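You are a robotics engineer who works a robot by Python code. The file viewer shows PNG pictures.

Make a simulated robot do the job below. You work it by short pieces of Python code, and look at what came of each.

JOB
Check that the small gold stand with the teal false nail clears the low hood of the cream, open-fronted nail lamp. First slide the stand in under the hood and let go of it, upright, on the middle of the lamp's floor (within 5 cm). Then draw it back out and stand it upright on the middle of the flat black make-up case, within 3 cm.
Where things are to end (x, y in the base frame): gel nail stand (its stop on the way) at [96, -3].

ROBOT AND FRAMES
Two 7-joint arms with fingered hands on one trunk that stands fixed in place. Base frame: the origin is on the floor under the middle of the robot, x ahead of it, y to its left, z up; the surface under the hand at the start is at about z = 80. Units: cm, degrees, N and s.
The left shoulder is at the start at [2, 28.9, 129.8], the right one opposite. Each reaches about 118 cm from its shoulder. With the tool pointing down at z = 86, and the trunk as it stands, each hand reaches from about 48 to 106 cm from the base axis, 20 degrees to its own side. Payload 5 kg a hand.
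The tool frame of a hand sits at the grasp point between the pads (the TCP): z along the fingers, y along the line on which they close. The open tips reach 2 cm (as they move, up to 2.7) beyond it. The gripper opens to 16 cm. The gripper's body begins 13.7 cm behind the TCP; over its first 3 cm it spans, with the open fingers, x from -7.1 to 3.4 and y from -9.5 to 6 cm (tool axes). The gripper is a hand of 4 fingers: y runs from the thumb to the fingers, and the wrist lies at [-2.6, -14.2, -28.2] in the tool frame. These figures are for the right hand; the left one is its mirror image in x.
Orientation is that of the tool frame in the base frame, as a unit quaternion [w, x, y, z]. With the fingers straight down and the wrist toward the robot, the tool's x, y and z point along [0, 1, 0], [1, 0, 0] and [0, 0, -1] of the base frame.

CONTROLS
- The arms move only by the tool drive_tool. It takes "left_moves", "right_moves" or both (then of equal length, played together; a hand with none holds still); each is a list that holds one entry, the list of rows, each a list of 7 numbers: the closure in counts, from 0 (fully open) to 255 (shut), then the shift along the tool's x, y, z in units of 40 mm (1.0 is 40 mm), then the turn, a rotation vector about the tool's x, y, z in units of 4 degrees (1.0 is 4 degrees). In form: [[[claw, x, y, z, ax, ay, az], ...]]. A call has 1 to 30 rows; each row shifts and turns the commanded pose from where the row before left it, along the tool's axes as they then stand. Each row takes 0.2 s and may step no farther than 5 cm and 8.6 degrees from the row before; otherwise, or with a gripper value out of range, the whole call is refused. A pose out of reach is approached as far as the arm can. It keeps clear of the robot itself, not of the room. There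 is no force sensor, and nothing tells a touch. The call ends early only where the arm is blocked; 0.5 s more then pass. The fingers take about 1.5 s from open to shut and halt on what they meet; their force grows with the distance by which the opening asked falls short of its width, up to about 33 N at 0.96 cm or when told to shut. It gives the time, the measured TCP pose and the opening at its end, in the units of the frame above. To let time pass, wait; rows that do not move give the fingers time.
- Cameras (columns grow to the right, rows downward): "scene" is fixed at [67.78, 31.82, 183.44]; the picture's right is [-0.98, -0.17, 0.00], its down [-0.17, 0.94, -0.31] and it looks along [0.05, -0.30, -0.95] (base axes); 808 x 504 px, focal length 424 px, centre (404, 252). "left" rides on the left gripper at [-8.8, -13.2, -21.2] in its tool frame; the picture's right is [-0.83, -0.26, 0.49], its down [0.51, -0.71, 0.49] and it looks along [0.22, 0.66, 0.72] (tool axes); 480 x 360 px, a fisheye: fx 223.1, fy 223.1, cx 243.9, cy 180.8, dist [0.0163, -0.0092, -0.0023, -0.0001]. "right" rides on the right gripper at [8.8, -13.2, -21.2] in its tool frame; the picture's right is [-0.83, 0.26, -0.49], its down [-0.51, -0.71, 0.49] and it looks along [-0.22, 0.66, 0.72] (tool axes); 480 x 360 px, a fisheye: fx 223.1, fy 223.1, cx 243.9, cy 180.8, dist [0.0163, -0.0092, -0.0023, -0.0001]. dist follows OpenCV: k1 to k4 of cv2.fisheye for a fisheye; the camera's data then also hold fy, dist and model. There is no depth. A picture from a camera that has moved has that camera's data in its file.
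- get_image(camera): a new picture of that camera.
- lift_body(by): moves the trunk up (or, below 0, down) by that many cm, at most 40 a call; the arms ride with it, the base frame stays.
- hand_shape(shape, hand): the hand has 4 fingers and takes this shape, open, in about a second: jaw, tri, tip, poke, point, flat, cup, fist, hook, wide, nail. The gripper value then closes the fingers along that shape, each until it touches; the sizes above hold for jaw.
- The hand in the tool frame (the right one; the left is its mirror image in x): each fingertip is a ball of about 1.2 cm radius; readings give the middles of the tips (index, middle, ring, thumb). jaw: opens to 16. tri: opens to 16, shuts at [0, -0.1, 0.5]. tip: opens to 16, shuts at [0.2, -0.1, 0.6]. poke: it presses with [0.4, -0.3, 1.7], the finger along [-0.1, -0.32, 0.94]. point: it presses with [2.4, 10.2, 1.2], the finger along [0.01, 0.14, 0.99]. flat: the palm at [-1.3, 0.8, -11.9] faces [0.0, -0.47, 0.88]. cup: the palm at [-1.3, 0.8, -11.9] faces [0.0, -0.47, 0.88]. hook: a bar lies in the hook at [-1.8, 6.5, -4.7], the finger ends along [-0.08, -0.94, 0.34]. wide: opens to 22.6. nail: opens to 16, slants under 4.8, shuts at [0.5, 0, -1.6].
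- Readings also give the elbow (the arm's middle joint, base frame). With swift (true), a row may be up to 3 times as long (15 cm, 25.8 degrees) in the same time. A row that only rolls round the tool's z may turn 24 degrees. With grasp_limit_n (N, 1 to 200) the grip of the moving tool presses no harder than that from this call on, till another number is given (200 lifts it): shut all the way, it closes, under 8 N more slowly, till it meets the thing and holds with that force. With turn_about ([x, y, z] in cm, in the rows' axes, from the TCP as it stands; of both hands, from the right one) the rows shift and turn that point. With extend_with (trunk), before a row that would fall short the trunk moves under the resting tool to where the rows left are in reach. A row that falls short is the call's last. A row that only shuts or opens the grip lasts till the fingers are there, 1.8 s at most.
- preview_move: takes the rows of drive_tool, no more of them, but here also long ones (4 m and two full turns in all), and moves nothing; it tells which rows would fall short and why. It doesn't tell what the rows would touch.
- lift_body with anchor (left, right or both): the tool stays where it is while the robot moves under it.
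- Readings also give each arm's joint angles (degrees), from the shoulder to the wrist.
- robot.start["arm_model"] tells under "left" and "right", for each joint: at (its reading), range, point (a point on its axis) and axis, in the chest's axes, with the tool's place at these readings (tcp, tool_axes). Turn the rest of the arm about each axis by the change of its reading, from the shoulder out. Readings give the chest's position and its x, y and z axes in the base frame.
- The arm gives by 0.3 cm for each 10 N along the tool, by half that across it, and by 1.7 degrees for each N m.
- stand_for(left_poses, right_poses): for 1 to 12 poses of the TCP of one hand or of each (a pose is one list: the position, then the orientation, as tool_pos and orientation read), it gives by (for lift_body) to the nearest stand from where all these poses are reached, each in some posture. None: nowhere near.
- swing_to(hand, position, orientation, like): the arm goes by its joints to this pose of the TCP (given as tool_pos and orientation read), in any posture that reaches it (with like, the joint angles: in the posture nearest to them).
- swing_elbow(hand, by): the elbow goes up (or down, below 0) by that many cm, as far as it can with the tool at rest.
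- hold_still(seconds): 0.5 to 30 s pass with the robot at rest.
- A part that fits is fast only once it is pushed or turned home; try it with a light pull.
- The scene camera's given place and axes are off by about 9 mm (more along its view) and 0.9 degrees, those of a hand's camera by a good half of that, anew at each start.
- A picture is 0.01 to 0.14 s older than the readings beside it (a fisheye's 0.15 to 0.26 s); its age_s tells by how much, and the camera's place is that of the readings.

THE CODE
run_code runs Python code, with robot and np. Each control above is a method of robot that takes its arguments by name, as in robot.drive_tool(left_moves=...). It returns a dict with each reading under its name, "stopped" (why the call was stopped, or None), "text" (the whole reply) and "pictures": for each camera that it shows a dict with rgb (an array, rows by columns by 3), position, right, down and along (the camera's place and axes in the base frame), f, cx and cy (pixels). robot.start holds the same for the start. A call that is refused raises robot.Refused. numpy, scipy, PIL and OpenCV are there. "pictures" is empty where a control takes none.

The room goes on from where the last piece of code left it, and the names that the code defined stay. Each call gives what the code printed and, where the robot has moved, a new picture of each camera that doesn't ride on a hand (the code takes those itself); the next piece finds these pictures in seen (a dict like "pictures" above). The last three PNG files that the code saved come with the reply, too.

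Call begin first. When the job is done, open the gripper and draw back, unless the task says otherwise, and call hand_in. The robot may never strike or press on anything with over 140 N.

Request:
begin()

```text
The code runs in /workdir/runs/start0.
time_s: 0.0
left_tool_pos: [69.42, 26.09, 105.06]
left_orientation: [-0.002, 0.708, 0.707, -0.001]
left_width: 15.97
left_shape: jaw
left_fingertips: [[-1.09, 9.09, 0.51], [1.91, 9.24, 0.55], [4.78, 9.33, -0.02], [0.03, -9.36, 0.38]]
left_joint angles: [148.5, -0.2, 0.2, 114.6, 1.1, 3.5, -0.8]
left_elbow: [28.2, 28.73, 166.26]
right_tool_pos: [71.93, -22.38, 108.44]
right_orientation: [-0.001, 0.707, 0.707, -0.002]
right_width: 15.95
right_shape: jaw
right_fingertips: [[1.1, 9.1, 0.51], [-1.93, 9.21, 0.55], [-4.85, 9.29, 0.08], [0.0, -9.28, 0.37]]
right_joint angles: [149.7, -4.3, 1.7, 109.5, 2.2, -2.7, 2.4]
right_elbow: [27.3, -25.58, 166.6]
trunk travel left (down, up): [-30.0, 39.0]
chest position: [1.01, 0.04, 129.66]
chest axes: [[1.0, 0.0, -0.0075], [0.0, 1.0, -0.0003], [0.0075, 0.0003, 1.0]]
at 0 s; pictures: scene
```

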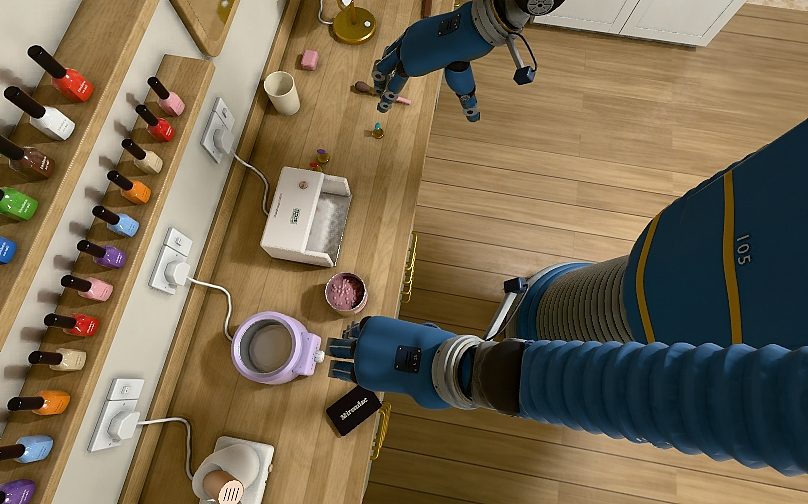

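```python
import cv2, json
from PIL import Image
s=robot.start
print(s.keys())
print(s['arm_model'])
P={}
for c in ['scene','left','right']:
    r=robot.get_image(camera=c)
    P[c]=r['pictures'][c]
    print({k:v for k,v in P[c].items() if k!='rgb'})
Image.fromarray(P['scene']['rgb'][60:310,220:470]).resize((1250,1250),Image.LANCZOS).save('a.png')
Image.fromarray(P['left']['rgb']).resize((960,720),Image.LANCZOS).save('l.png')
Image.fromarray(P['right']['rgb']).resize((960,720),Image.LANCZOS).save('r.png')
```

```text
dict_keys(['stopped', 'text', 'time_s', 'left_tool_pos', 'left_orientation', 'left_width', 'left_shape', 'left_fingertips', 'left_joint angles', 'left_elbow', 'right_tool_pos', 'right_orientation', 'right_width', 'right_shape', 'right_fingertips', 'right_joint angles', 'right_elbow', 'trunk travel left (down, up)', 'chest position', 'chest axes', 'pictures', 'arm_model'])
{'left': {'at': [148.51, -0.21, 0.15, 114.61, 1.09, 3.47, -0.84], 'range': [[-66.0, 170.0], [-23.0, 147.0], [-147.0, 147.0], [2.0, 144.0], [-164.0, 164.0], [-115.0, 115.0], [-172.0, 172.0]], 'point': [[1.02, 20.79, 0.11], [1.02, 28.87, 0.11], [7.94, 28.82, 11.6], [27.06, 28.69, 36.63], [37.37, 28.67, 27.68], [53.2, 28.65, 4.5], [56.57, 28.65, 0.15]], 'axis': [[0.0, -1.0, -0.0003], [-0.8567, -0.0001, 0.5159], [-0.5159, 0.0039, -0.8567], [0.0042, 1.0, 0.002], [-0.5639, 0.0007, 0.8258], [0.0116, -0.9999, 0.0088], [-0.6128, -0.0002, 0.7902]], 'slides': [False, False, False, False, False, False, False], 'tcp': [67.83, 26.01, -23.5], 'tool_axes': [[0.0, 1.0, 0.0002], [0.9999, 0.0, 0.0139], [0.0139, 0.0002, -0.9999]]}, 'right': {'at': [149.68, -4.29, 1.66, 109.52, 2.17, -2.73, 2.42], 'range': [[-66.0, 170.0], [-23.0, 147.0], [-147.0, 147.0], [2.0, 144.0], [-164.0, 164.0], [-115.0, 115.0], [-172.0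, 172.0]], 'point': [[1.02, -20.86, 0.1], [1.02, -28.94, 0.09], [7.69, -27.94, 11.69], [26.24, -25.5, 37.03], [37.44, -25.2, 29.23], [55.68, -25.13, 7.9], [59.06, -25.12, 3.55]], 'axis': [[0.0, -1.0, -0.0003], [0.867, 0.0001, -0.4982], [0.4968, 0.0746, 0.8646], [-0.0624, 0.9968, -0.0502], [0.6498, 0.0024, -0.7601], [0.0336, -0.9991, 0.0256], [0.613, 0.0004, -0.7901]], 'slides': [False, False, False, False, False, False, False], 'tcp': [70.32, -22.47, -20.1], 'tool_axes': [[-0.0002, 1.0, 0.0003], [0.9999, 0.0002, 0.014], [0.014, 0.0004, -0.9999]]}}
{'position': array([ 67.78,  31.82, 183.44]), 'right': array([-0.9849, -0.1734,  0.    ]), 'down': array([-0.1651,  0.9377, -0.3058]), 'along': array([ 0.053 , -0.3012, -0.9521]), 'f': 424.4, 'cx': 404.0, 'cy': 252.0, 'age_s': 0.032}
{'position': array([ 56.27,  17.35, 126.38]), 'right': array([-0.2599, -0.8347, -0.4854]), 'down': array([-0.7099,  0.506 , -0.49  ]), 'along': array([ 0.6547,  0.2173, -0.724 ]), 'f': 223.1, 'cx': 243.9, 'cy': 180.8, 'fy': 223.1, 'dist': array([ 0.0163, -0.0092, -0.0023, -0.0001]), 'model': 'fisheye', 'age_s': 0.242}
{'position': array([ 58.89, -13.5 , 129.72]), 'right': array([ 0.2591, -0.8343,  0.4866]), 'down': array([-0.7096, -0.5062, -0.49  ]), 'along': array([ 0.6552, -0.2184, -0.7232]), 'f': 223.1, 'cx': 243.9, 'cy': 180.8, 'fy': 223.1, 'dist': array([ 0.0163, -0.0092, -0.0023, -0.0001]), 'model': 'fisheye', 'age_s': 0.24}
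at 0 s; pictures: a.png, l.png, r.png
```

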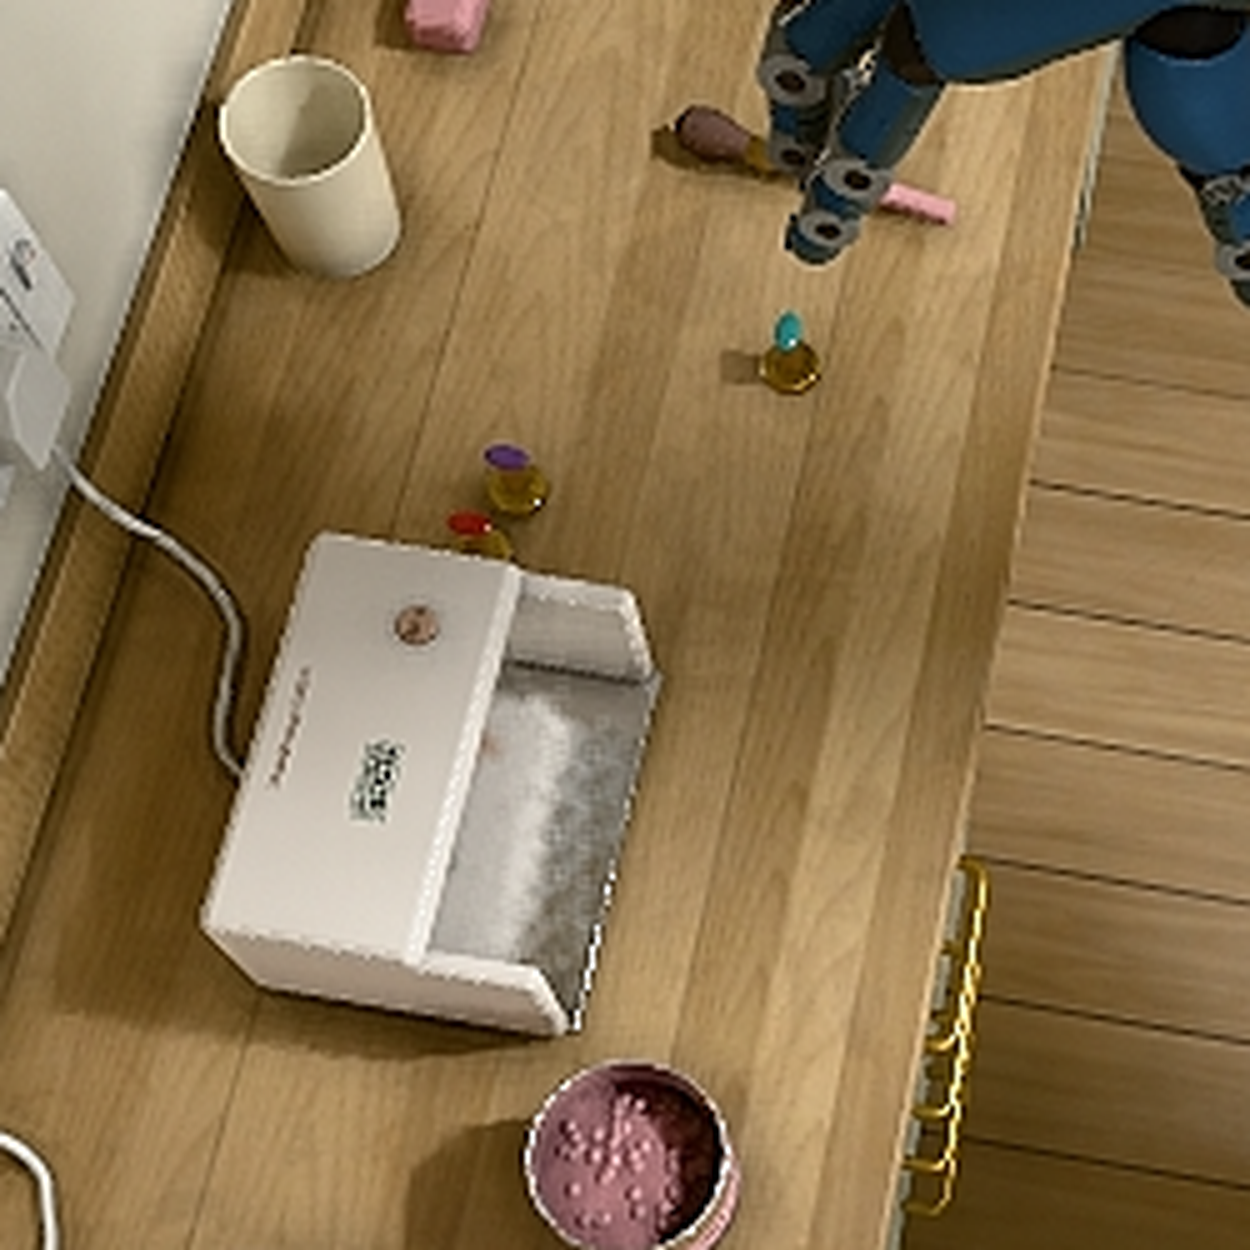

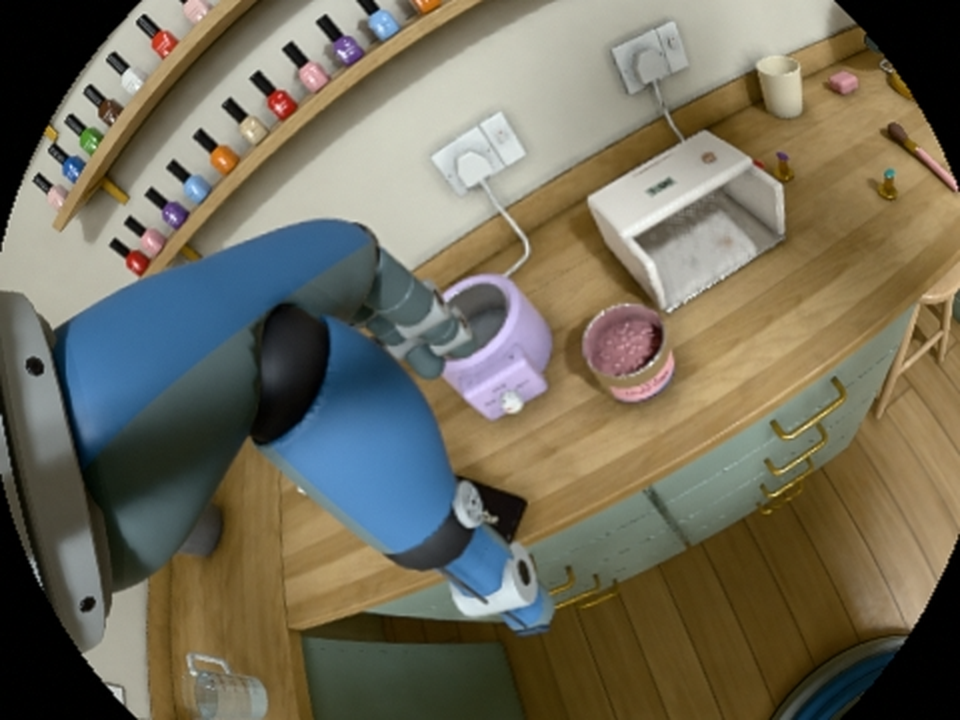

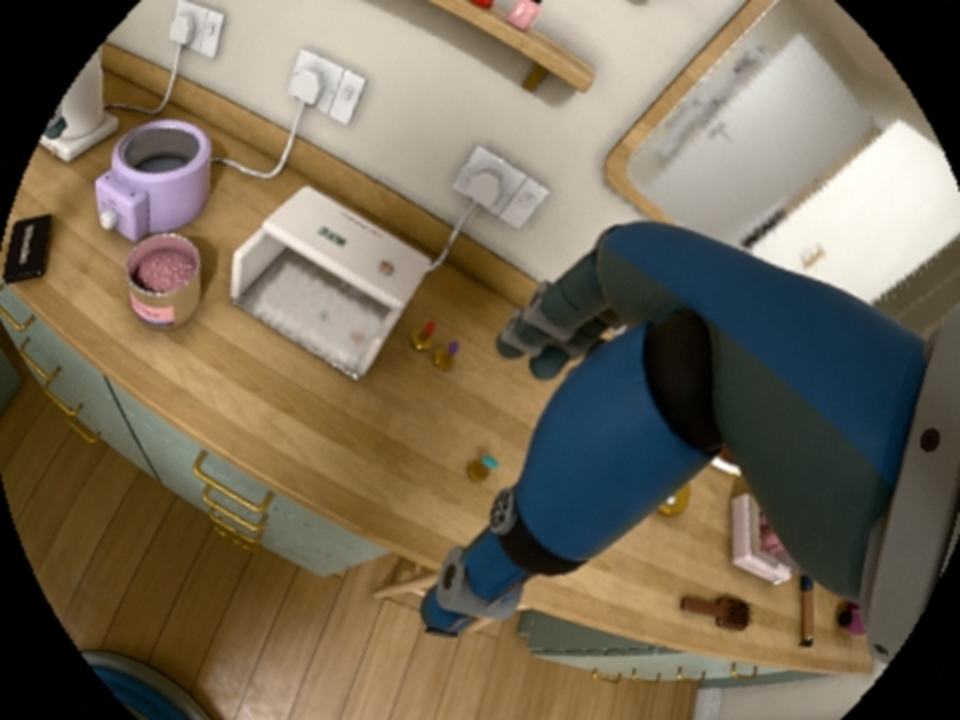

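```python
from scipy.spatial.transform import Rotation as Rot
def ray(p,u,v):
    x=(u-p['cx'])/p['f']; y=(v-p['cy'])/p.get('fy',p['f'])
    if p.get('model')=='fisheye':
        td=np.hypot(x,y); k=p['dist']; th=td
        for _ in range(20):
            th=td/(1+k[0]*th**2+k[1]*th**4+k[2]*th**6+k[3]*th**8)
        s_=np.sin(th)/max(td,1e-9)
        d=np.array([x*s_,y*s_,np.cos(th)])
    else: d=np.array([x,y,1.])
    D=d[0]*np.array(p['right'])+d[1]*np.array(p['down'])+d[2]*np.array(p['along'])
    return np.array(p['position'],float),D/np.linalg.norm(D)
def proj(p,X):
    d=np.array(X,float)-p['position']
    c=np.array([d@p['right'],d@p['down'],d@p['along']])
    if p.get('model')=='fisheye':
        r=np.hypot(c[0],c[1]); th=np.arctan2(r,c[2]); k=p['dist']
        td=th*(1+k[0]*th**2+k[1]*th**4+k[2]*th**6+k[3]*th**8)
        return np.array([p['cx']+p['f']*td*c[0]/r,p['cy']+p['f']*td*c[1]/r])
    return np.array([p['cx']+p['f']*c[0]/c[2],p['cy']+p['f']*c[1]/c[2]])
def onz(p,u,v,z):
    o,d=ray(p,u,v); return o+d*(z-o[2])/d[2]
def tri(*obs):
    A=np.zeros((3,3));b=np.zeros(3);R=[]
    for p,u,v in obs:
        o,d=ray(p,u,v);M=np.eye(3)-np.outer(d,d);A+=M;b+=M@o;R.append((o,M))
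    X=np.linalg.solve(A,b)
    return X.round(2),[round(float(np.linalg.norm(M@(X-o))),2) for o,M in R]
def crop(p,u0,v0,u1,v1,k,name,grid=True):
    im=Image.fromarray(p['rgb'][v0:v1,u0:u1]).resize(((u1-u0)*k,(v1-v0)*k),Image.BICUBIC)
    a=np.array(im)
    if grid:
        for u in range((u0+9)//10*10,u1,10):
            x=int((u-u0+.5)*k); cv2.line(a,(x,0),(x,8),(255,0,0),1)
            if u%20==0: cv2.putText(a,str(u),(x-12,20),0,0.4,(255,0,0),1)
        for v in range((v0+9)//10*10,v1,10):
            y=int((v-v0+.5)*k); cv2.line(a,(0,y),(8,y),(255,0,0),1)
            if v%20==0: cv2.putText(a,str(v),(10,y+4),0,0.4,(255,0,0),1)
    Image.fromarray(a).save(name)
S,L,R=P['scene'],P['left'],P['right']
def sc(x,y): return (S,220+x/5-.5,60+y/5-.5)
def l2(x,y): return (L,x/2-.5,y/2-.5)
def r2(x,y): return (R,x/2-.5,y/2-.5)
print('teal nail',tri(sc(789,330),l2(889,174),r2(489,462)))
print('base',tri(sc(790,368),l2(887,191),r2(479,470)))
print('front right bottom',tri(sc(660,682),l2(785,237),r2(357,380)))
print('front left bottom',tri(sc(578,1030),l2(668,311),r2(233,301)))
print('back left top',tri(sc(205,918),l2(588,198),r2(305,187)))
print('back right top',tri(sc(320,537),l2(706,130),r2(431,262)))
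print('hood front right',tri(sc(515,567),l2(752,160),r2(397,305)))
print('hood front left',tri(sc(415,955),l2(622,236),r2(265,222)))
print('button',tri(sc(415,624),l2(709,157),r2(386,267)))
for u,v in [(326,410),(366,386),(382,403),(342,436)]: print(onz(S,u,v,81.5))
crop(S,300,370,400,450,10,'a.png')
crop(L,280,50,470,180,6,'l.png')
crop(R,100,80,270,250,6,'r.png')
```

```text
teal nail (array([ 86.43, -32.66,  83.96]), [1.15, 0.34, 0.83])
base (array([ 86.58, -32.82,  80.55]), [0.9, 0.25, 0.66])
front right bottom (array([ 89.55, -13.04,  80.65]), [0.69, 0.18, 0.55])
front left bottom (array([89.46,  6.55, 80.99]), [0.73, 0.41, 0.34])
back left top (array([105.35,   7.01,  90.3 ]), [1.17, 0.41, 0.78])
back right top (array([105.7 , -13.49,  89.97]), [0.82, 0.19, 0.64])
hood front right (array([ 95.45, -13.04,  90.36]), [1.18, 0.36, 0.88])
hood front left (array([95.59,  6.98, 90.27]), [0.99, 0.6, 0.42])
button (array([99.51, -9.16, 90.72]), [1.03, 0.35, 0.72])
[84.28139121 39.44824972 81.5       ]
[76.43731434 32.83052087 81.5       ]
[72.1340496  35.79986791 81.5       ]
[79.55617599 44.10101034 81.5       ]
at 0 s; pictures: a.png, l.png, r.png
```

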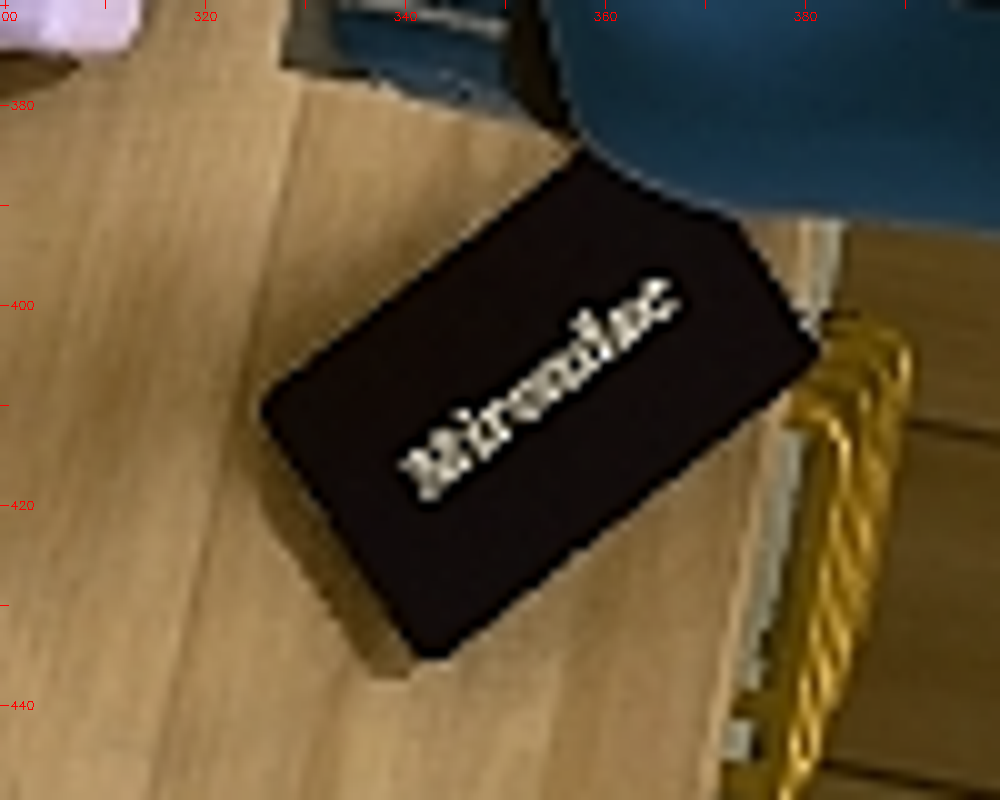

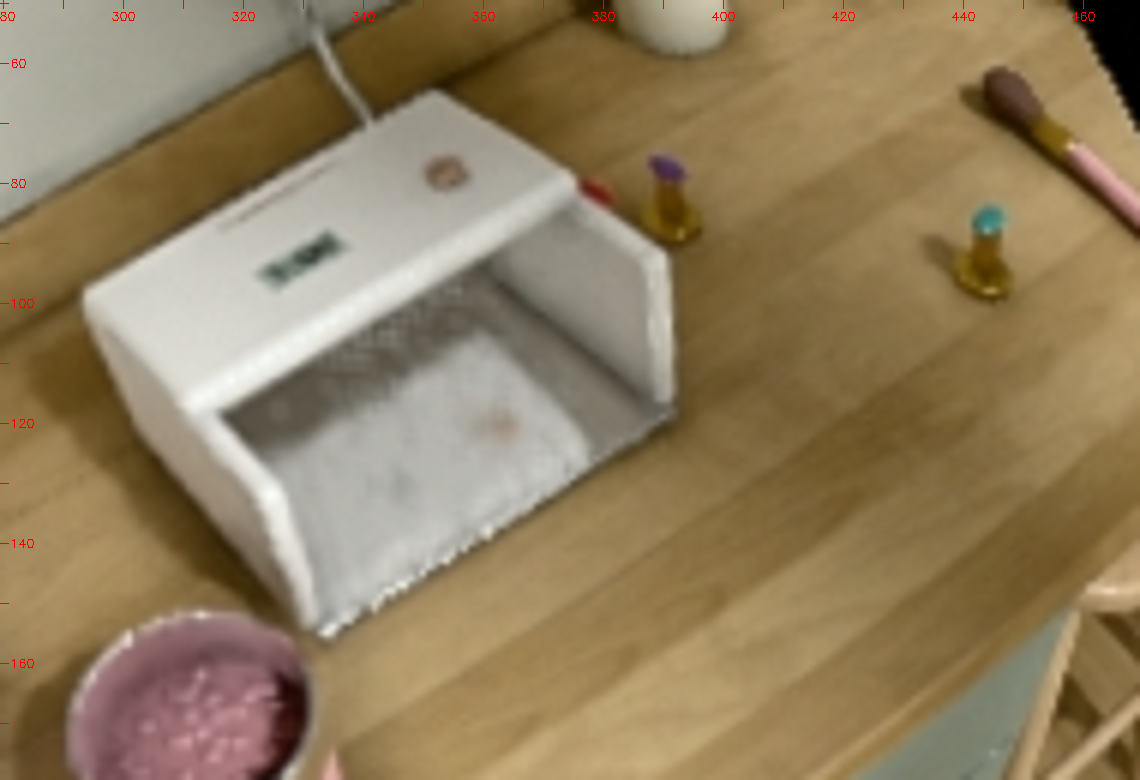

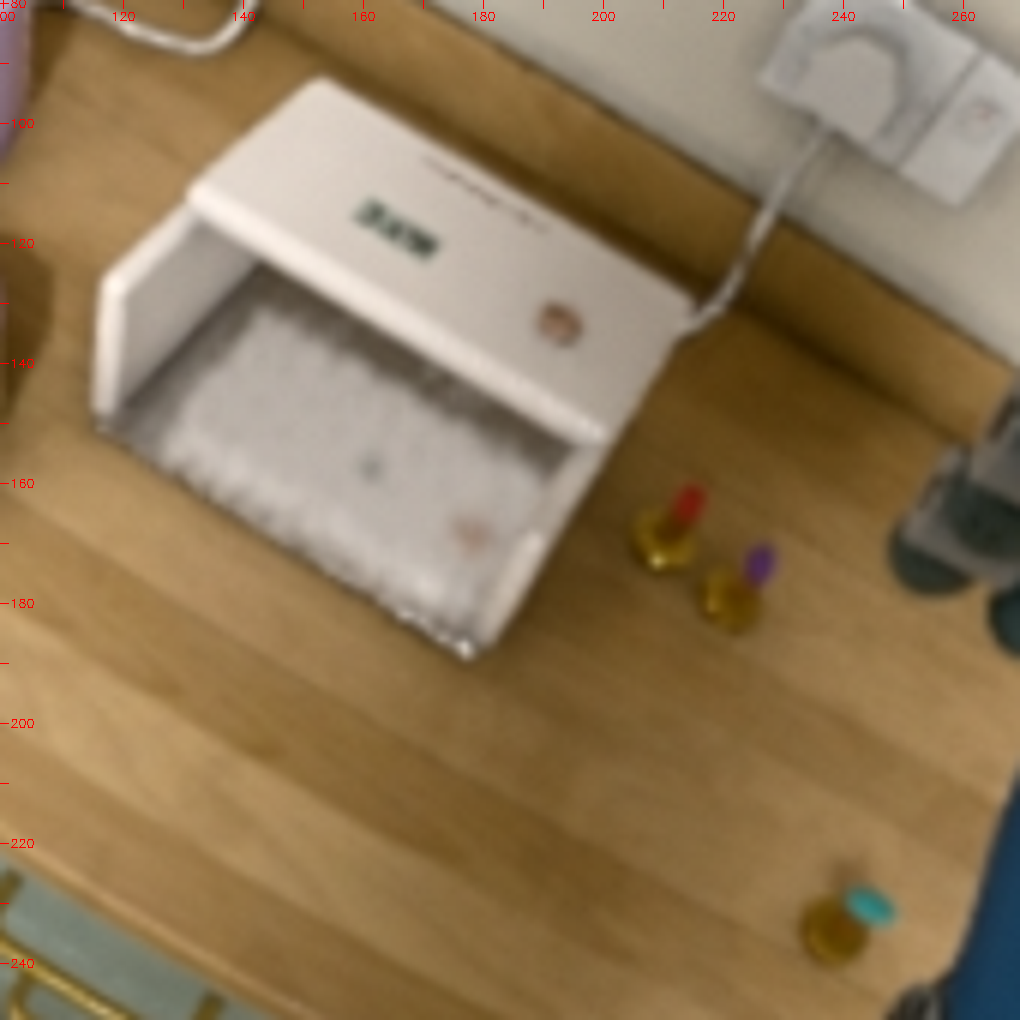

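```python
st={k:v for k,v in robot.start.items()}
def upd(r):
    for k,v in r.items():
        if k not in('pictures',): st[k]=v
    if r.get('stopped'): print('STOPPED',r['stopped'])
    return r
def q2R(q): return Rot.from_quat([q[1],q[2],q[3],q[0]]).as_matrix()
def R2q(R):
    q=Rot.from_matrix(R).as_quat(); return [float(q[3]),float(q[0]),float(q[1]),float(q[2])]
def pose(h): return np.array(st[h+'_tool_pos'],float),q2R(st[h+'_orientation'])
def show(h):
    print(h,'pos',st[h+'_tool_pos'],'q',st[h+'_orientation'],'w',st[h+'_width'],'\n  tips',st[h+'_fingertips'],'\n  j',st[h+'_joint angles'],'elbow',st[h+'_elbow'],'t',st['time_s'])
def img(c): return robot.get_image(camera=c)['pictures'][c]
def grip(h,c,n=1,**kw):
    claw[h]=c
    return upd(robot.drive_tool(**{h+'_moves':[[[c,0,0,0,0,0,0]]*n]},**kw))
claw={'left':0,'right':0}
for sh in ['tri','nail','tip']:
    upd(robot.hand_shape(shape=sh,hand='right')); print(sh); show('right')
    for c in [128,190,220,255]:
        grip('right',c); print(c,st['right_width'],st['right_fingertips'])
    p=img('right'); Image.fromarray(p['rgb']).resize((960,720),Image.LANCZOS).save(sh+'.png')
    if sh!='tip': grip('right',0)
```

```text
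tri
right pos [71.91, -22.37, 108.46] q [0.0, 0.707, 0.707, -0.002] w 15.78 
  tips [[1.58, 9.14, 0.51], [-1.62, 9.23, 0.62], [-4.52, -1.19, -8.38], [0.0, -9.28, 0.37]] 
  j [149.7, -4.4, 1.6, 109.5, 2.2, -2.8, 2.5] elbow [27.58, -25.29, 166.64] t 0.9
128 7.88 [[1.54, 5.21, 0.61], [-1.54, 5.12, 0.63], [-4.51, -1.18, -8.75], [-0.01, -5.31, 0.39]]
190 4.05 [[1.5, 3.3, 0.67], [-1.54, 3.16, 0.58], [-4.51, -1.18, -8.75], [0.03, -3.35, 0.4]]
220 2.06 [[1.57, 2.27, 0.61], [-1.5, 2.3, 0.7], [-4.51, -1.18, -8.75], [0.03, -2.48, 0.53]]
255 0.0 [[1.53, 0.82, 0.59], [-1.6, 0.74, 0.64], [-4.52, -1.12, -9.22], [0.03, -0.62, 0.35]]
nail
right pos [71.73, -22.37, 108.75] q [0.0, 0.707, 0.707, -0.002] w 14.6 
  tips [[0.1, 8.49, 0.61], [-1.67, -0.42, -6.57], [-4.5, -1.05, -8.7], [-0.05, -9.42, 0.33]] 
  j [150.0, -4.4, 1.7, 109.7, 2.2, -2.9, 2.5] elbow [27.12, -25.38, 166.55] t 14.9
128 7.94 [[0.05, 5.19, 0.73], [-1.69, -0.62, -7.3], [-4.5, -1.05, -8.7], [0.03, -5.44, 0.49]]
190 4.08 [[0.39, 3.22, -1.49], [-1.64, -0.55, -7.35], [-4.5, -1.05, -8.7], [0.36, -3.46, -1.72]]
220 2.27 [[0.6, 2.38, -1.47], [-1.42, -0.59, -7.41], [-4.5, -1.05, -8.7], [0.36, -2.5, -1.76]]
255 0.0 [[0.68, 0.69, -1.52], [-1.5, -0.57, -7.88], [-4.51, -1.05, -9.12], [0.27, -1.04, -1.82]]
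tip
right pos [71.74, -22.36, 108.73] q [-0.001, 0.707, 0.707, -0.002] w 15.3 
  tips [[0.04, 9.04, 0.41], [-1.54, -0.62, -7.47], [-4.49, -1.14, -8.76], [-0.01, -9.33, 0.31]] 
  j [149.9, -4.3, 1.7, 109.7, 2.2, -2.9, 2.4] elbow [27.12, -25.38, 166.55] t 27.9
128 7.37 [[0.01, 5.27, 0.6], [-1.54, -0.62, -7.47], [-4.49, -1.14, -8.76], [0.03, -5.36, 0.42]]
190 4.06 [[0.11, 3.2, 0.64], [-1.66, -0.65, -7.28], [-4.49, -1.14, -8.76], [0.0, -3.33, 0.37]]
220 1.84 [[0.21, 2.26, 0.63], [-1.57, -0.63, -7.29], [-4.44, -1.07, -8.63], [-0.02, -2.48, 0.43]]
255 0.01 [[0.39, 0.87, 0.74], [-1.65, -0.59, -7.95], [-4.5, -1.08, -9.31], [-0.01, -0.96, 0.41]]
at 35 s; pictures: scene, tri.png, nail.png, tip.png
```

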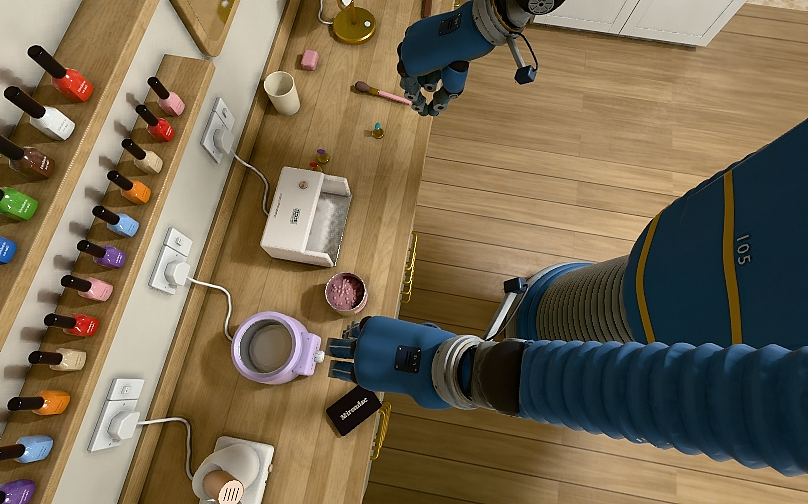

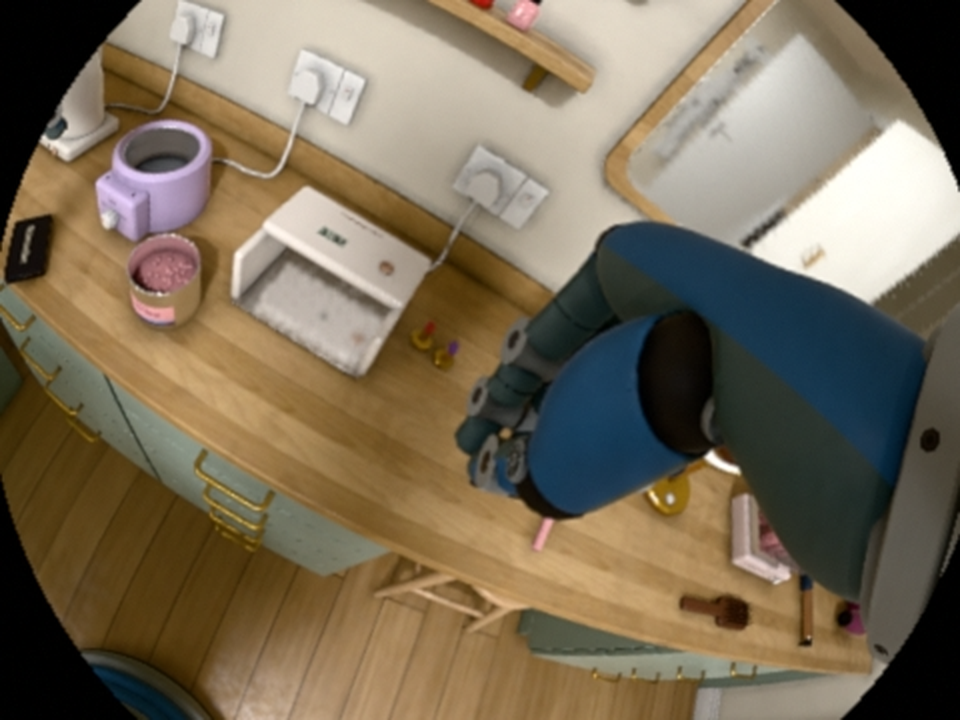

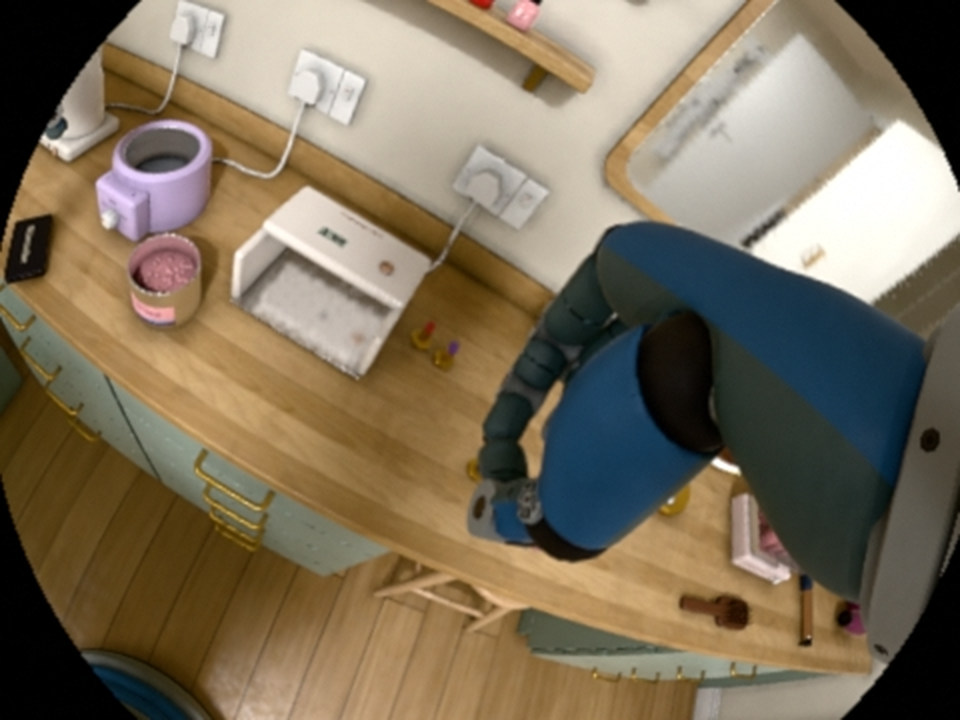

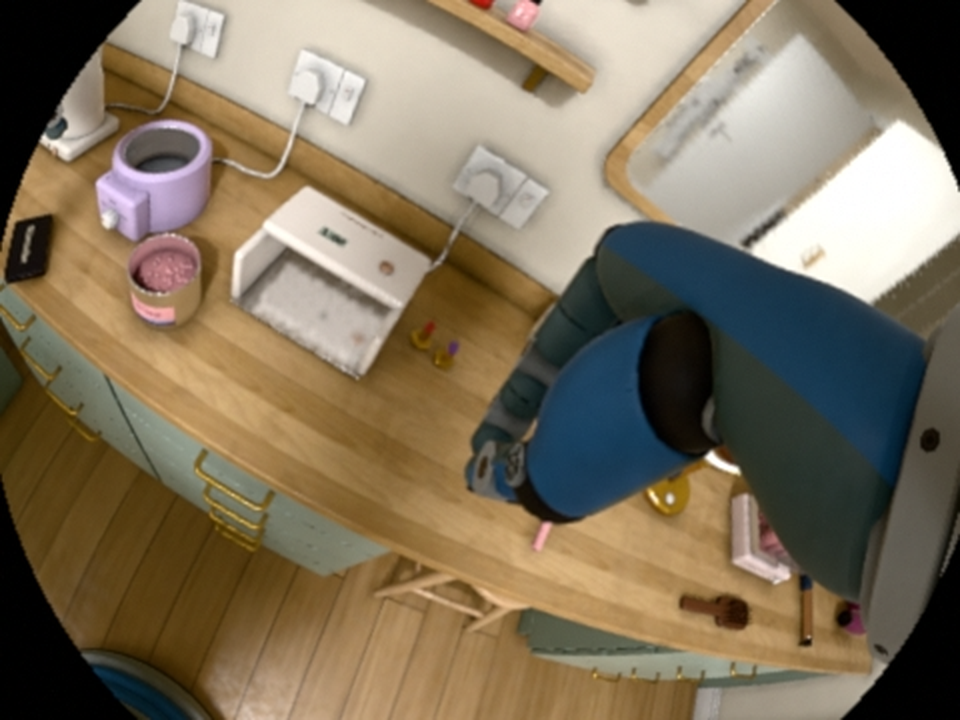

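```python
def rows_to(p0,R0,p1,R1,c,step=3.0,astep=6.0,nmin=1):
    rv=Rot.from_matrix(R0.T@R1).as_rotvec()
    n=int(max(nmin,np.ceil(np.linalg.norm(p1-p0)/step),np.ceil(np.degrees(np.linalg.norm(rv))/astep)))
    rows=[];Rc=R0
    for i in range(n):
        d=Rc.T@((p1-p0)/n)
        rows.append([int(c)]+list(map(float,d/4))+list(map(float,np.degrees(rv/n)/4)))
        Rc=Rc@Rot.from_rotvec(rv/n).as_matrix()
    return rows
def go(h,p=None,R=None,step=3.0,astep=6.0,quiet=False,**kw):
    p0,R0=pose(h)
    p=p0 if p is None else np.array(p,float); R=R0 if R is None else R
    rows=rows_to(p0,R0,p,R,claw[h],step,astep)
    for i in range(0,len(rows),30):
        r=upd(robot.drive_tool(**{h+'_moves':[rows[i:i+30]]},**kw))
        if r['stopped']: print(r['text']);break
    p2,R2=pose(h)
    if not quiet: print(h,'at',p2,'err',(p2-p).round(2),'ang',np.degrees(Rot.from_matrix(R2@R.T).as_rotvec()).round(1),'w',st[h+'_width'],'j',st[h+'_joint angles'])
def prev(h,wps):
    p0,R0=pose(h);rows=[]
    for p,R in wps:
        p=np.array(p,float)
        rows+=rows_to(p0,R0,p,R,claw[h],15,25);p0,R0=p,R
    print(robot.preview_move(**{h+'_moves':[rows]})['text'])
def Rshake(th,psi,h='right',roll=0):
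    t,s_=np.radians([th,psi])
    z=np.array([np.cos(t)*np.cos(s_),np.cos(t)*np.sin(s_),-np.sin(t)])
    y=np.array([np.sin(s_),-np.cos(s_),0])*(1 if h=='right' else -1)
    return np.column_stack([np.cross(y,z),y,z])@Rot.from_euler('z',roll,degrees=True).as_matrix()
Rdown=np.array([[0,1,0],[1,0,0],[0,0,-1.]])
Rflat=Rot.from_euler('x',0,degrees=True).as_matrix()@np.array([[0,0,1],[1,0,0],[0,1,0.]])
prev('left',[([60,55,110],Rdown)])
go('left',[60,55,110],Rdown)
Rv=Rot.from_euler('x',-30,degrees=True).as_matrix()@Rflat
print(Rv)
grip('right',200)
prev('right',[([80,-15,125],Rot.from_euler('y',-45,degrees=True).as_matrix()@Rdown),([80,8,143],Rv)])
```

```text
every row is in reach
left fingertips at the last pose, as now bent (base frame): [[68.9, 53.9, 109.7], [69.0, 56.9, 109.6], [69.1, 59.8, 110.2], [50.5, 54.9, 109.8]]
left at [ 59.81  54.94 110.05] err [-0.19 -0.06  0.05] ang [ 0.   0.2 -0.1] w 15.97 j [167.2, 31.3, -20.5, 115.1, -17.3, -8.5, -19.6]
[[ 0.         0.         1.       ]
 [ 0.8660254  0.5        0.       ]
 [-0.5        0.8660254  0.       ]]
every row is in reach
right fingertips at the last pose, as now bent (base frame): [[80.6, 9.5, 145.5], [72.6, 6.2, 143.3], [71.3, 3.3, 144.3], [80.4, 6.2, 140.3]]
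at 40 s; pictures: scene
```

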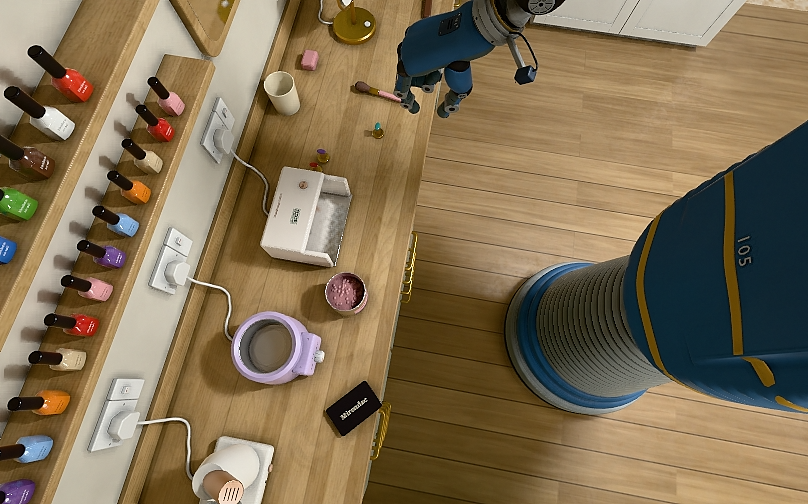

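```python
S1=seen['scene']
go('right',[80,-15,125],Rot.from_euler('y',-45,degrees=True).as_matrix()@Rdown,step=4,astep=8)
go('right',[78,10,146],Rv,step=4,astep=8)
def gridview(p,h,plane,off,name,rng=((-12,10),(-24,6)),k=36):
    # rectified view of a tool plane; plane=(a,b) axes -> rows a, cols b
    t,Rm=pose(h);a,b=plane;c=3-a-b
    A=np.arange(rng[0][0],rng[0][1],1/k);B=np.arange(rng[1][0],rng[1][1],1/k)
    G=np.zeros((len(A),len(B),3));G[...,a]=A[:,None];G[...,b]=B[None,:];G[...,c]=off
    W=G@Rm.T+t
    uv=projv(p,W)
    im=cv2.remap(p['rgb'],uv[...,0].astype('f'),uv[...,1].astype('f'),cv2.INTER_CUBIC)
    im=(255*(im/255.)**0.7).astype('uint8')
    for i in range(rng[0][0],rng[0][1],2):
        y=(i-rng[0][0])*k;cv2.line(im,(0,y),(im.shape[1],y),(255,255,0) if i else (255,0,0),1);cv2.putText(im,str(i),(2,y-2),0,.5,(255,0,0),1)
    for i in range(rng[1][0],rng[1][1],2):
        x=(i-rng[1][0])*k;cv2.line(im,(x,0),(x,im.shape[0]),(255,255,0) if i else (255,0,0),1);cv2.putText(im,str(i),(x+2,12),0,.5,(255,0,0),1)
    for f in st[h+'_fingertips']:
        cv2.circle(im,(int((f[b]-rng[1][0])*k),int((f[a]-rng[0][0])*k)),int(1.2*k),(0,255,0),1)
    Image.fromarray(im).save(name)
def projv(p,X):
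    d=X-p['position']
    c0,c1,c2=d@p['right'],d@p['down'],d@p['along']
    if p.get('model')=='fisheye':
        r=np.hypot(c0,c1)+1e-9; th=np.arctan2(r,c2); k=p['dist']
        td=th*(1+k[0]*th**2+k[1]*th**4+k[2]*th**6+k[3]*th**8)
        return np.stack([p['cx']+p['f']*td*c0/r,p['cy']+p['f']*td*c1/r],-1)
    return np.stack([p['cx']+p['f']*c0/c2,p['cy']+p['f']*c1/c2],-1)
S2=img('scene')
gridview(S2,'right',(0,2),3,'a.png')
show('right')
```

```text
right at [ 80.02 -15.13 125.  ] err [ 0.02 -0.13  0.  ] ang [-0.2  0.2 -0.2] w 3.65 j [154.5, -9.2, 9.5, 120.6, 15.9, 49.4, -4.5]
right at [ 77.67   9.82 146.  ] err [-0.33 -0.18  0.  ] ang [ 0.2 -0.2  0.2] w 3.65 j [147.5, -9.3, 33.1, 109.8, 4.6, 85.7, -51.3]
right pos [77.67, 9.82, 146.0] q [0.612, 0.353, 0.611, 0.356] w 3.65 
  tips [[0.16, 3.0, 0.57], [-1.64, -0.48, -7.45], [-4.4, -1.13, -8.7], [-0.06, -3.16, 0.45]] 
  j [147.5, -9.3, 33.1, 109.8, 4.6, 85.7, -51.3] elbow [28.36, -19.84, 164.87] t 44.0
at 44 s; pictures: scene, a.png
```

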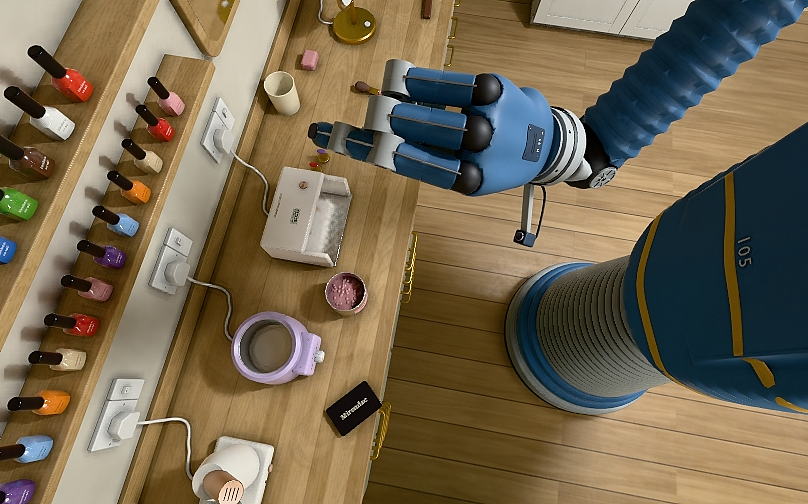

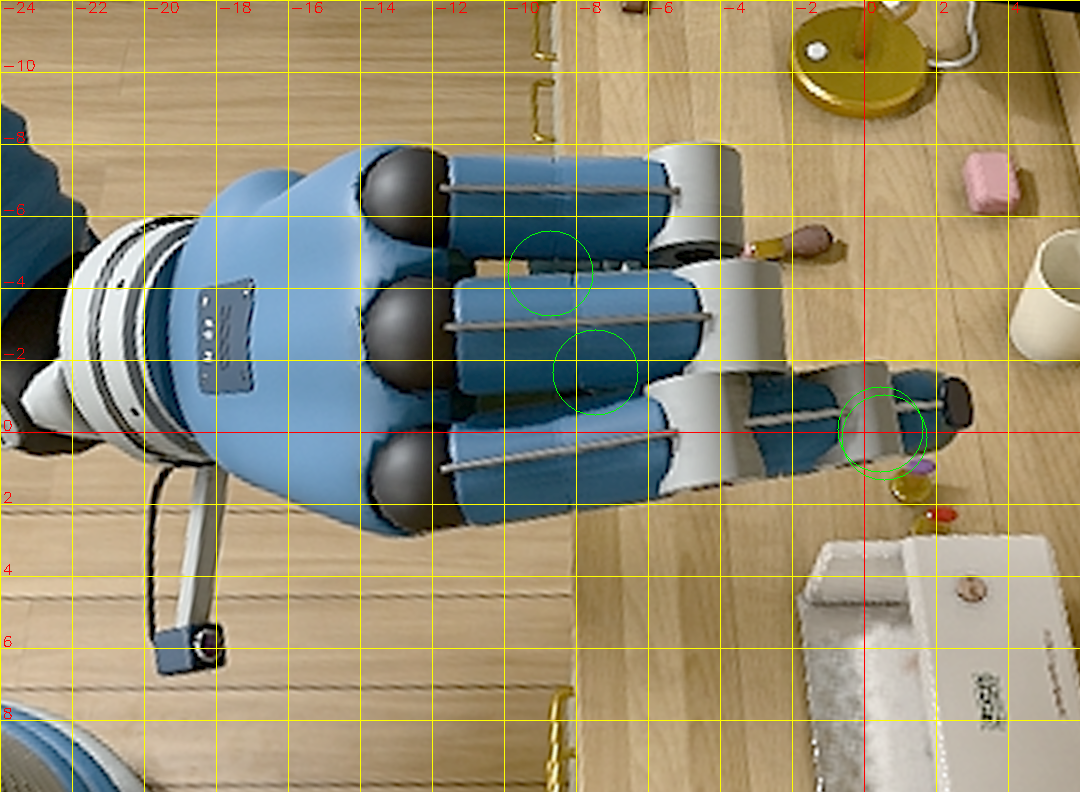

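```python
Rv2=Rot.from_euler('z',10,degrees=True).as_matrix()@Rv@Rot.from_euler('z',90,degrees=True).as_matrix()
prev('right',[([78,5,142],Rv2)])
go('right',[78,5,142],Rv2,step=4,astep=8)
S3=img('scene')
gridview(S3,'right',(1,2),1,'a.png',rng=((-16,10),(-24,6)))
show('right')
for th,ps in [(45,0),(45,10)]:
    print(robot.stand_for(right_poses=[[96.5,-3,82.7]+R2q(Rshake(th,ps)),[86.5,-32.7,82.5]+R2q(Rshake(th,ps)),[78,38,84]+R2q(Rshake(th,45))])['text'])
```

```text
every row is in reach
right fingertips at the last pose, as now bent (base frame): [[79.1, 2.6, 143.7], [70.9, 3.4, 140.5], [69.8, 2.2, 137.6], [78.0, 7.7, 140.5]]
right at [ 78.13   5.23 142.01] err [0.13 0.23 0.01] ang [ 0.2 -0.1 -0.1] w 3.65 j [117.2, 1.8, 66.3, 100.4, 16.6, 115.6, -4.6]
right pos [78.13, 5.23, 142.01] q [0.122, 0.664, 0.24, 0.697] w 3.65 
  tips [[0.16, 3.0, 0.57], [-1.64, -0.48, -7.45], [-4.4, -1.13, -8.7], [-0.06, -3.16, 0.45]] 
  j [117.2, 1.8, 66.3, 100.4, 16.6, 115.6, -4.6] elbow [42.56, -27.22, 148.9] t 47.4
by: None
by: None
at 47 s; pictures: scene, a.png
```

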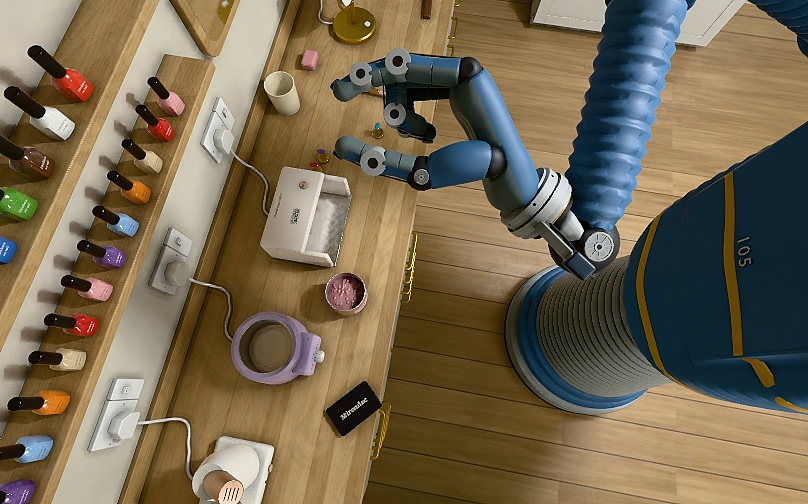

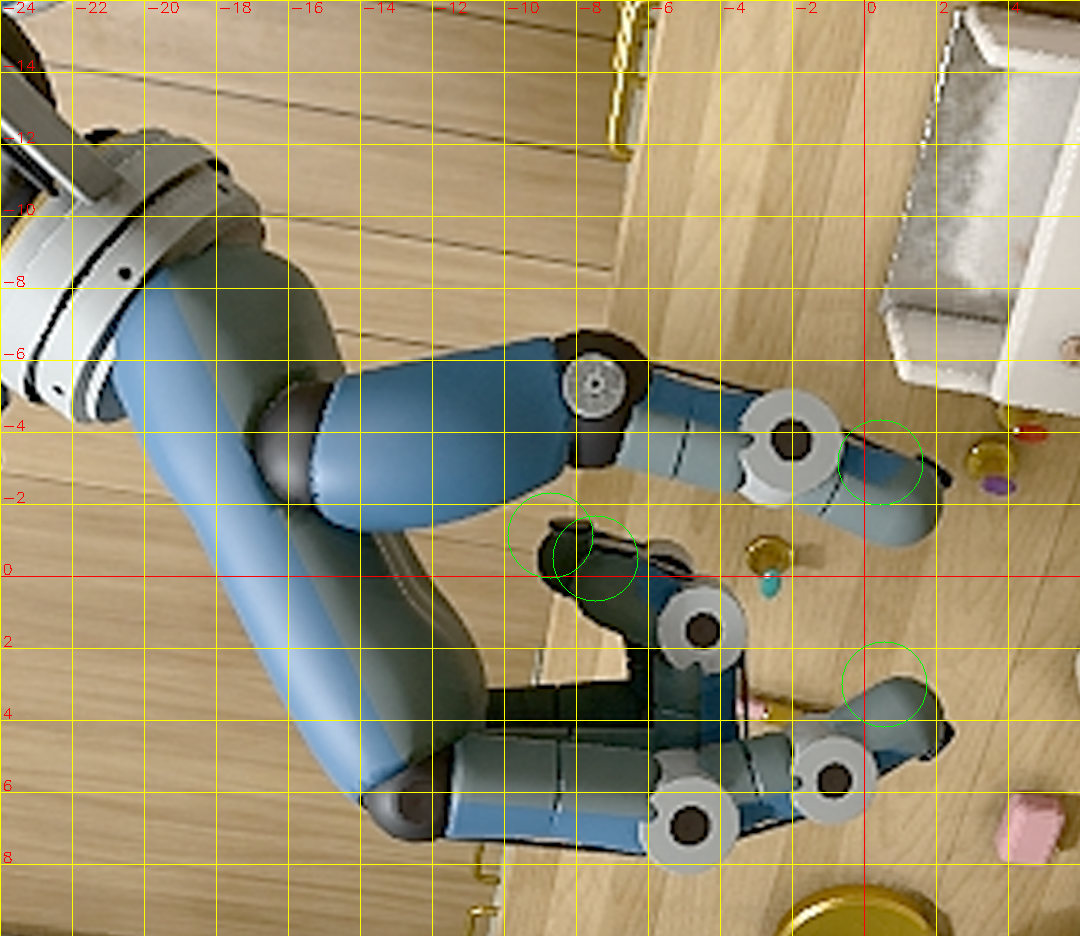

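```python
def sf(h,ps):
    return robot.stand_for(**{h+'_poses':[list(map(float,p))+R2q(R) for p,R in ps]}).get('by')
for h in ['right','left']:
    for nm,pt in [('lamp',[96,-3,82.7]),('pick',[86.5,-32.7,82.5]),('case',[78,38,84])]:
        for th,roll in [(45,0),(20,180)]:
            print(h,nm,th,roll,[(ps,sf(h,[(pt,Rshake(th,ps,h,roll))])) for ps in [-60,-40,-20,-10,0,10,20,40,60]])
```

```text
right lamp 45 0 [(-60, None), (-40, None), (-20, None), (-10, None), (0, None), (10, -20.0), (20, -20.0), (40, -20.0), (60, -20.0)]
right lamp 20 180 [(-60, -30.0), (-40, -30.0), (-20, -30.0), (-10, -30.0), (0, -30.0), (10, -30.0), (20, -30.0), (40, None), (60, None)]
right pick 45 0 [(-60, None), (-40, -20.0), (-20, -20.0), (-10, -10.0), (0, -10.0), (10, 0.0), (20, 0.0), (40, 0.0), (60, 0.0)]
right pick 20 180 [(-60, -10.0), (-40, 0.0), (-20, 0.0), (-10, 0.0), (0, -10.0), (10, -20.0), (20, -30.0), (40, -30.0), (60, None)]
right case 45 0 [(-60, None), (-40, None), (-20, None), (-10, None), (0, None), (10, None), (20, None), (40, None), (60, -20.0)]
right case 20 180 [(-60, None), (-40, None), (-20, None), (-10, -30.0), (0, -30.0), (10, -30.0), (20, -30.0), (40, -30.0), (60, None)]
left lamp 45 0 [(-60, -20.0), (-40, -10.0), (-20, None), (-10, None), (0, None), (10, None), (20, None), (40, None), (60, None)]
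left lamp 20 180 [(-60, None), (-40, None), (-20, -30.0), (-10, -30.0), (0, -30.0), (10, -10.0), (20, -20.0), (40, None), (60, None)]
left pick 45 0 [(-60, None), (-40, None), (-20, None), (-10, None), (0, None), (10, None), (20, None), (40, None), (60, None)]
left pick 20 180 [(-60, None), (-40, -30.0), (-20, -10.0), (-10, None), (0, -20.0), (10, -20.0), (20, -30.0), (40, None), (60, None)]
left case 45 0 [(-60, 0.0), (-40, 0.0), (-20, 0.0), (-10, 0.0), (0, 0.0), (10, 0.0), (20, 0.0), (40, -20.0), (60, -20.0)]
left case 20 180 [(-60, None), (-40, -30.0), (-20, -10.0), (-10, 0.0), (0, 0.0), (10, 0.0), (20, 0.0), (40, 0.0), (60, -10.0)]
at 47 s; pictures: scene
```

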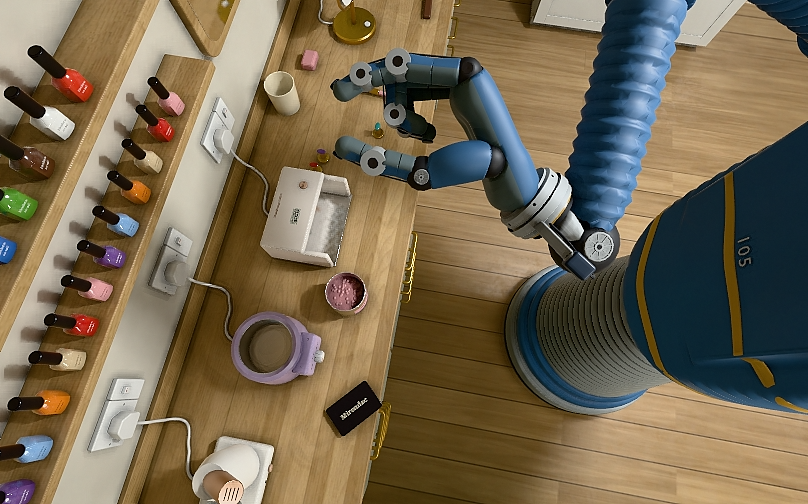

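```python
shots=[]
def shot(c):
    p=img(c); p=dict(p); p['cam']=c
    if c!='scene': p['tool']=pose(c)
    shots.append(p); return p
for c in ['left','right']:
    p=dict(P[c]);p['cam']=c;p['tool']=(np.array(robot.start[c+'_tool_pos']),q2R(robot.start[c+'_orientation']));shots.append(p)
def Rz(a): return Rot.from_euler('z',a,degrees=True).as_matrix()
def Ry(a): return Rot.from_euler('y',a,degrees=True).as_matrix()
def Rx(a): return Rot.from_euler('x',a,degrees=True).as_matrix()
go('right',[78,-5,135],Rflat,step=4,astep=8)
go('right',[80,-15,112],Ry(-25)@Rdown,step=4,astep=8); shot('right')
for p_,R_ in [([82,-28,100],Rz(-10)@Rdown),([80,-38,100],Rz(35)@Rdown),([78,-22,100],Rz(-50)@Rdown),([80,-8,102],Rz(-20)@Rdown)]:
    go('right',p_,R_,step=4,astep=8); robot.hold_still(seconds=0.5); shot('right')
def sheet(ps,name,cols=2,k=1.5):
    ims=[cv2.resize(p['rgb'],None,fx=k,fy=k,interpolation=cv2.INTER_CUBIC) for p in ps]
    while len(ims)%cols: ims.append(ims[0]*0)
    Image.fromarray(np.vstack([np.hstack(ims[i:i+cols]) for i in range(0,len(ims),cols)])).save(name)
sheet(shots[2:],'a.png')
```

```text
right at [ 77.96  -5.28 135.14] err [-0.04 -0.28  0.14] ang [-0.1 -0.2  0.3] w 3.65 j [130.4, -0.3, 28.7, 115.0, 1.5, 112.7, -27.9]
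right at [ 79.92 -14.85 112.11] err [-0.08  0.15  0.11] ang [ 0.   0.2 -0.1] w 3.65 j [139.4, 14.2, 27.0, 112.7, 35.9, 42.1, -48.0]
right at [ 81.91 -28.22  99.88] err [-0.09 -0.22 -0.12] ang [ 0.2  0.1 -0.1] w 3.65 j [132.0, 8.5, 9.3, 92.2, 97.8, 16.0, -97.7]
right at [ 80.5  -35.87  99.77] err [ 0.5   2.13 -0.23] ang [ -0.1  -0.2 -10.3] w 3.65 j [112.8, 49.3, 53.2, 86.3, 101.2, 35.3, -171.9]
right at [ 78.01 -21.98 100.23] err [0.01 0.02 0.23] ang [-0.4 -0.  -0.1] w 3.65 j [117.5, 18.2, 47.3, 89.6, 82.5, 74.1, -61.5]
right at [ 79.95  -7.9  101.89] err [-0.05  0.1  -0.11] ang [ 0.1 -0.1 -0. ] w 3.65 j [116.1, 13.5, 52.9, 87.8, 77.7, 62.4, -81.3]
at 64 s; pictures: scene, a.png
```

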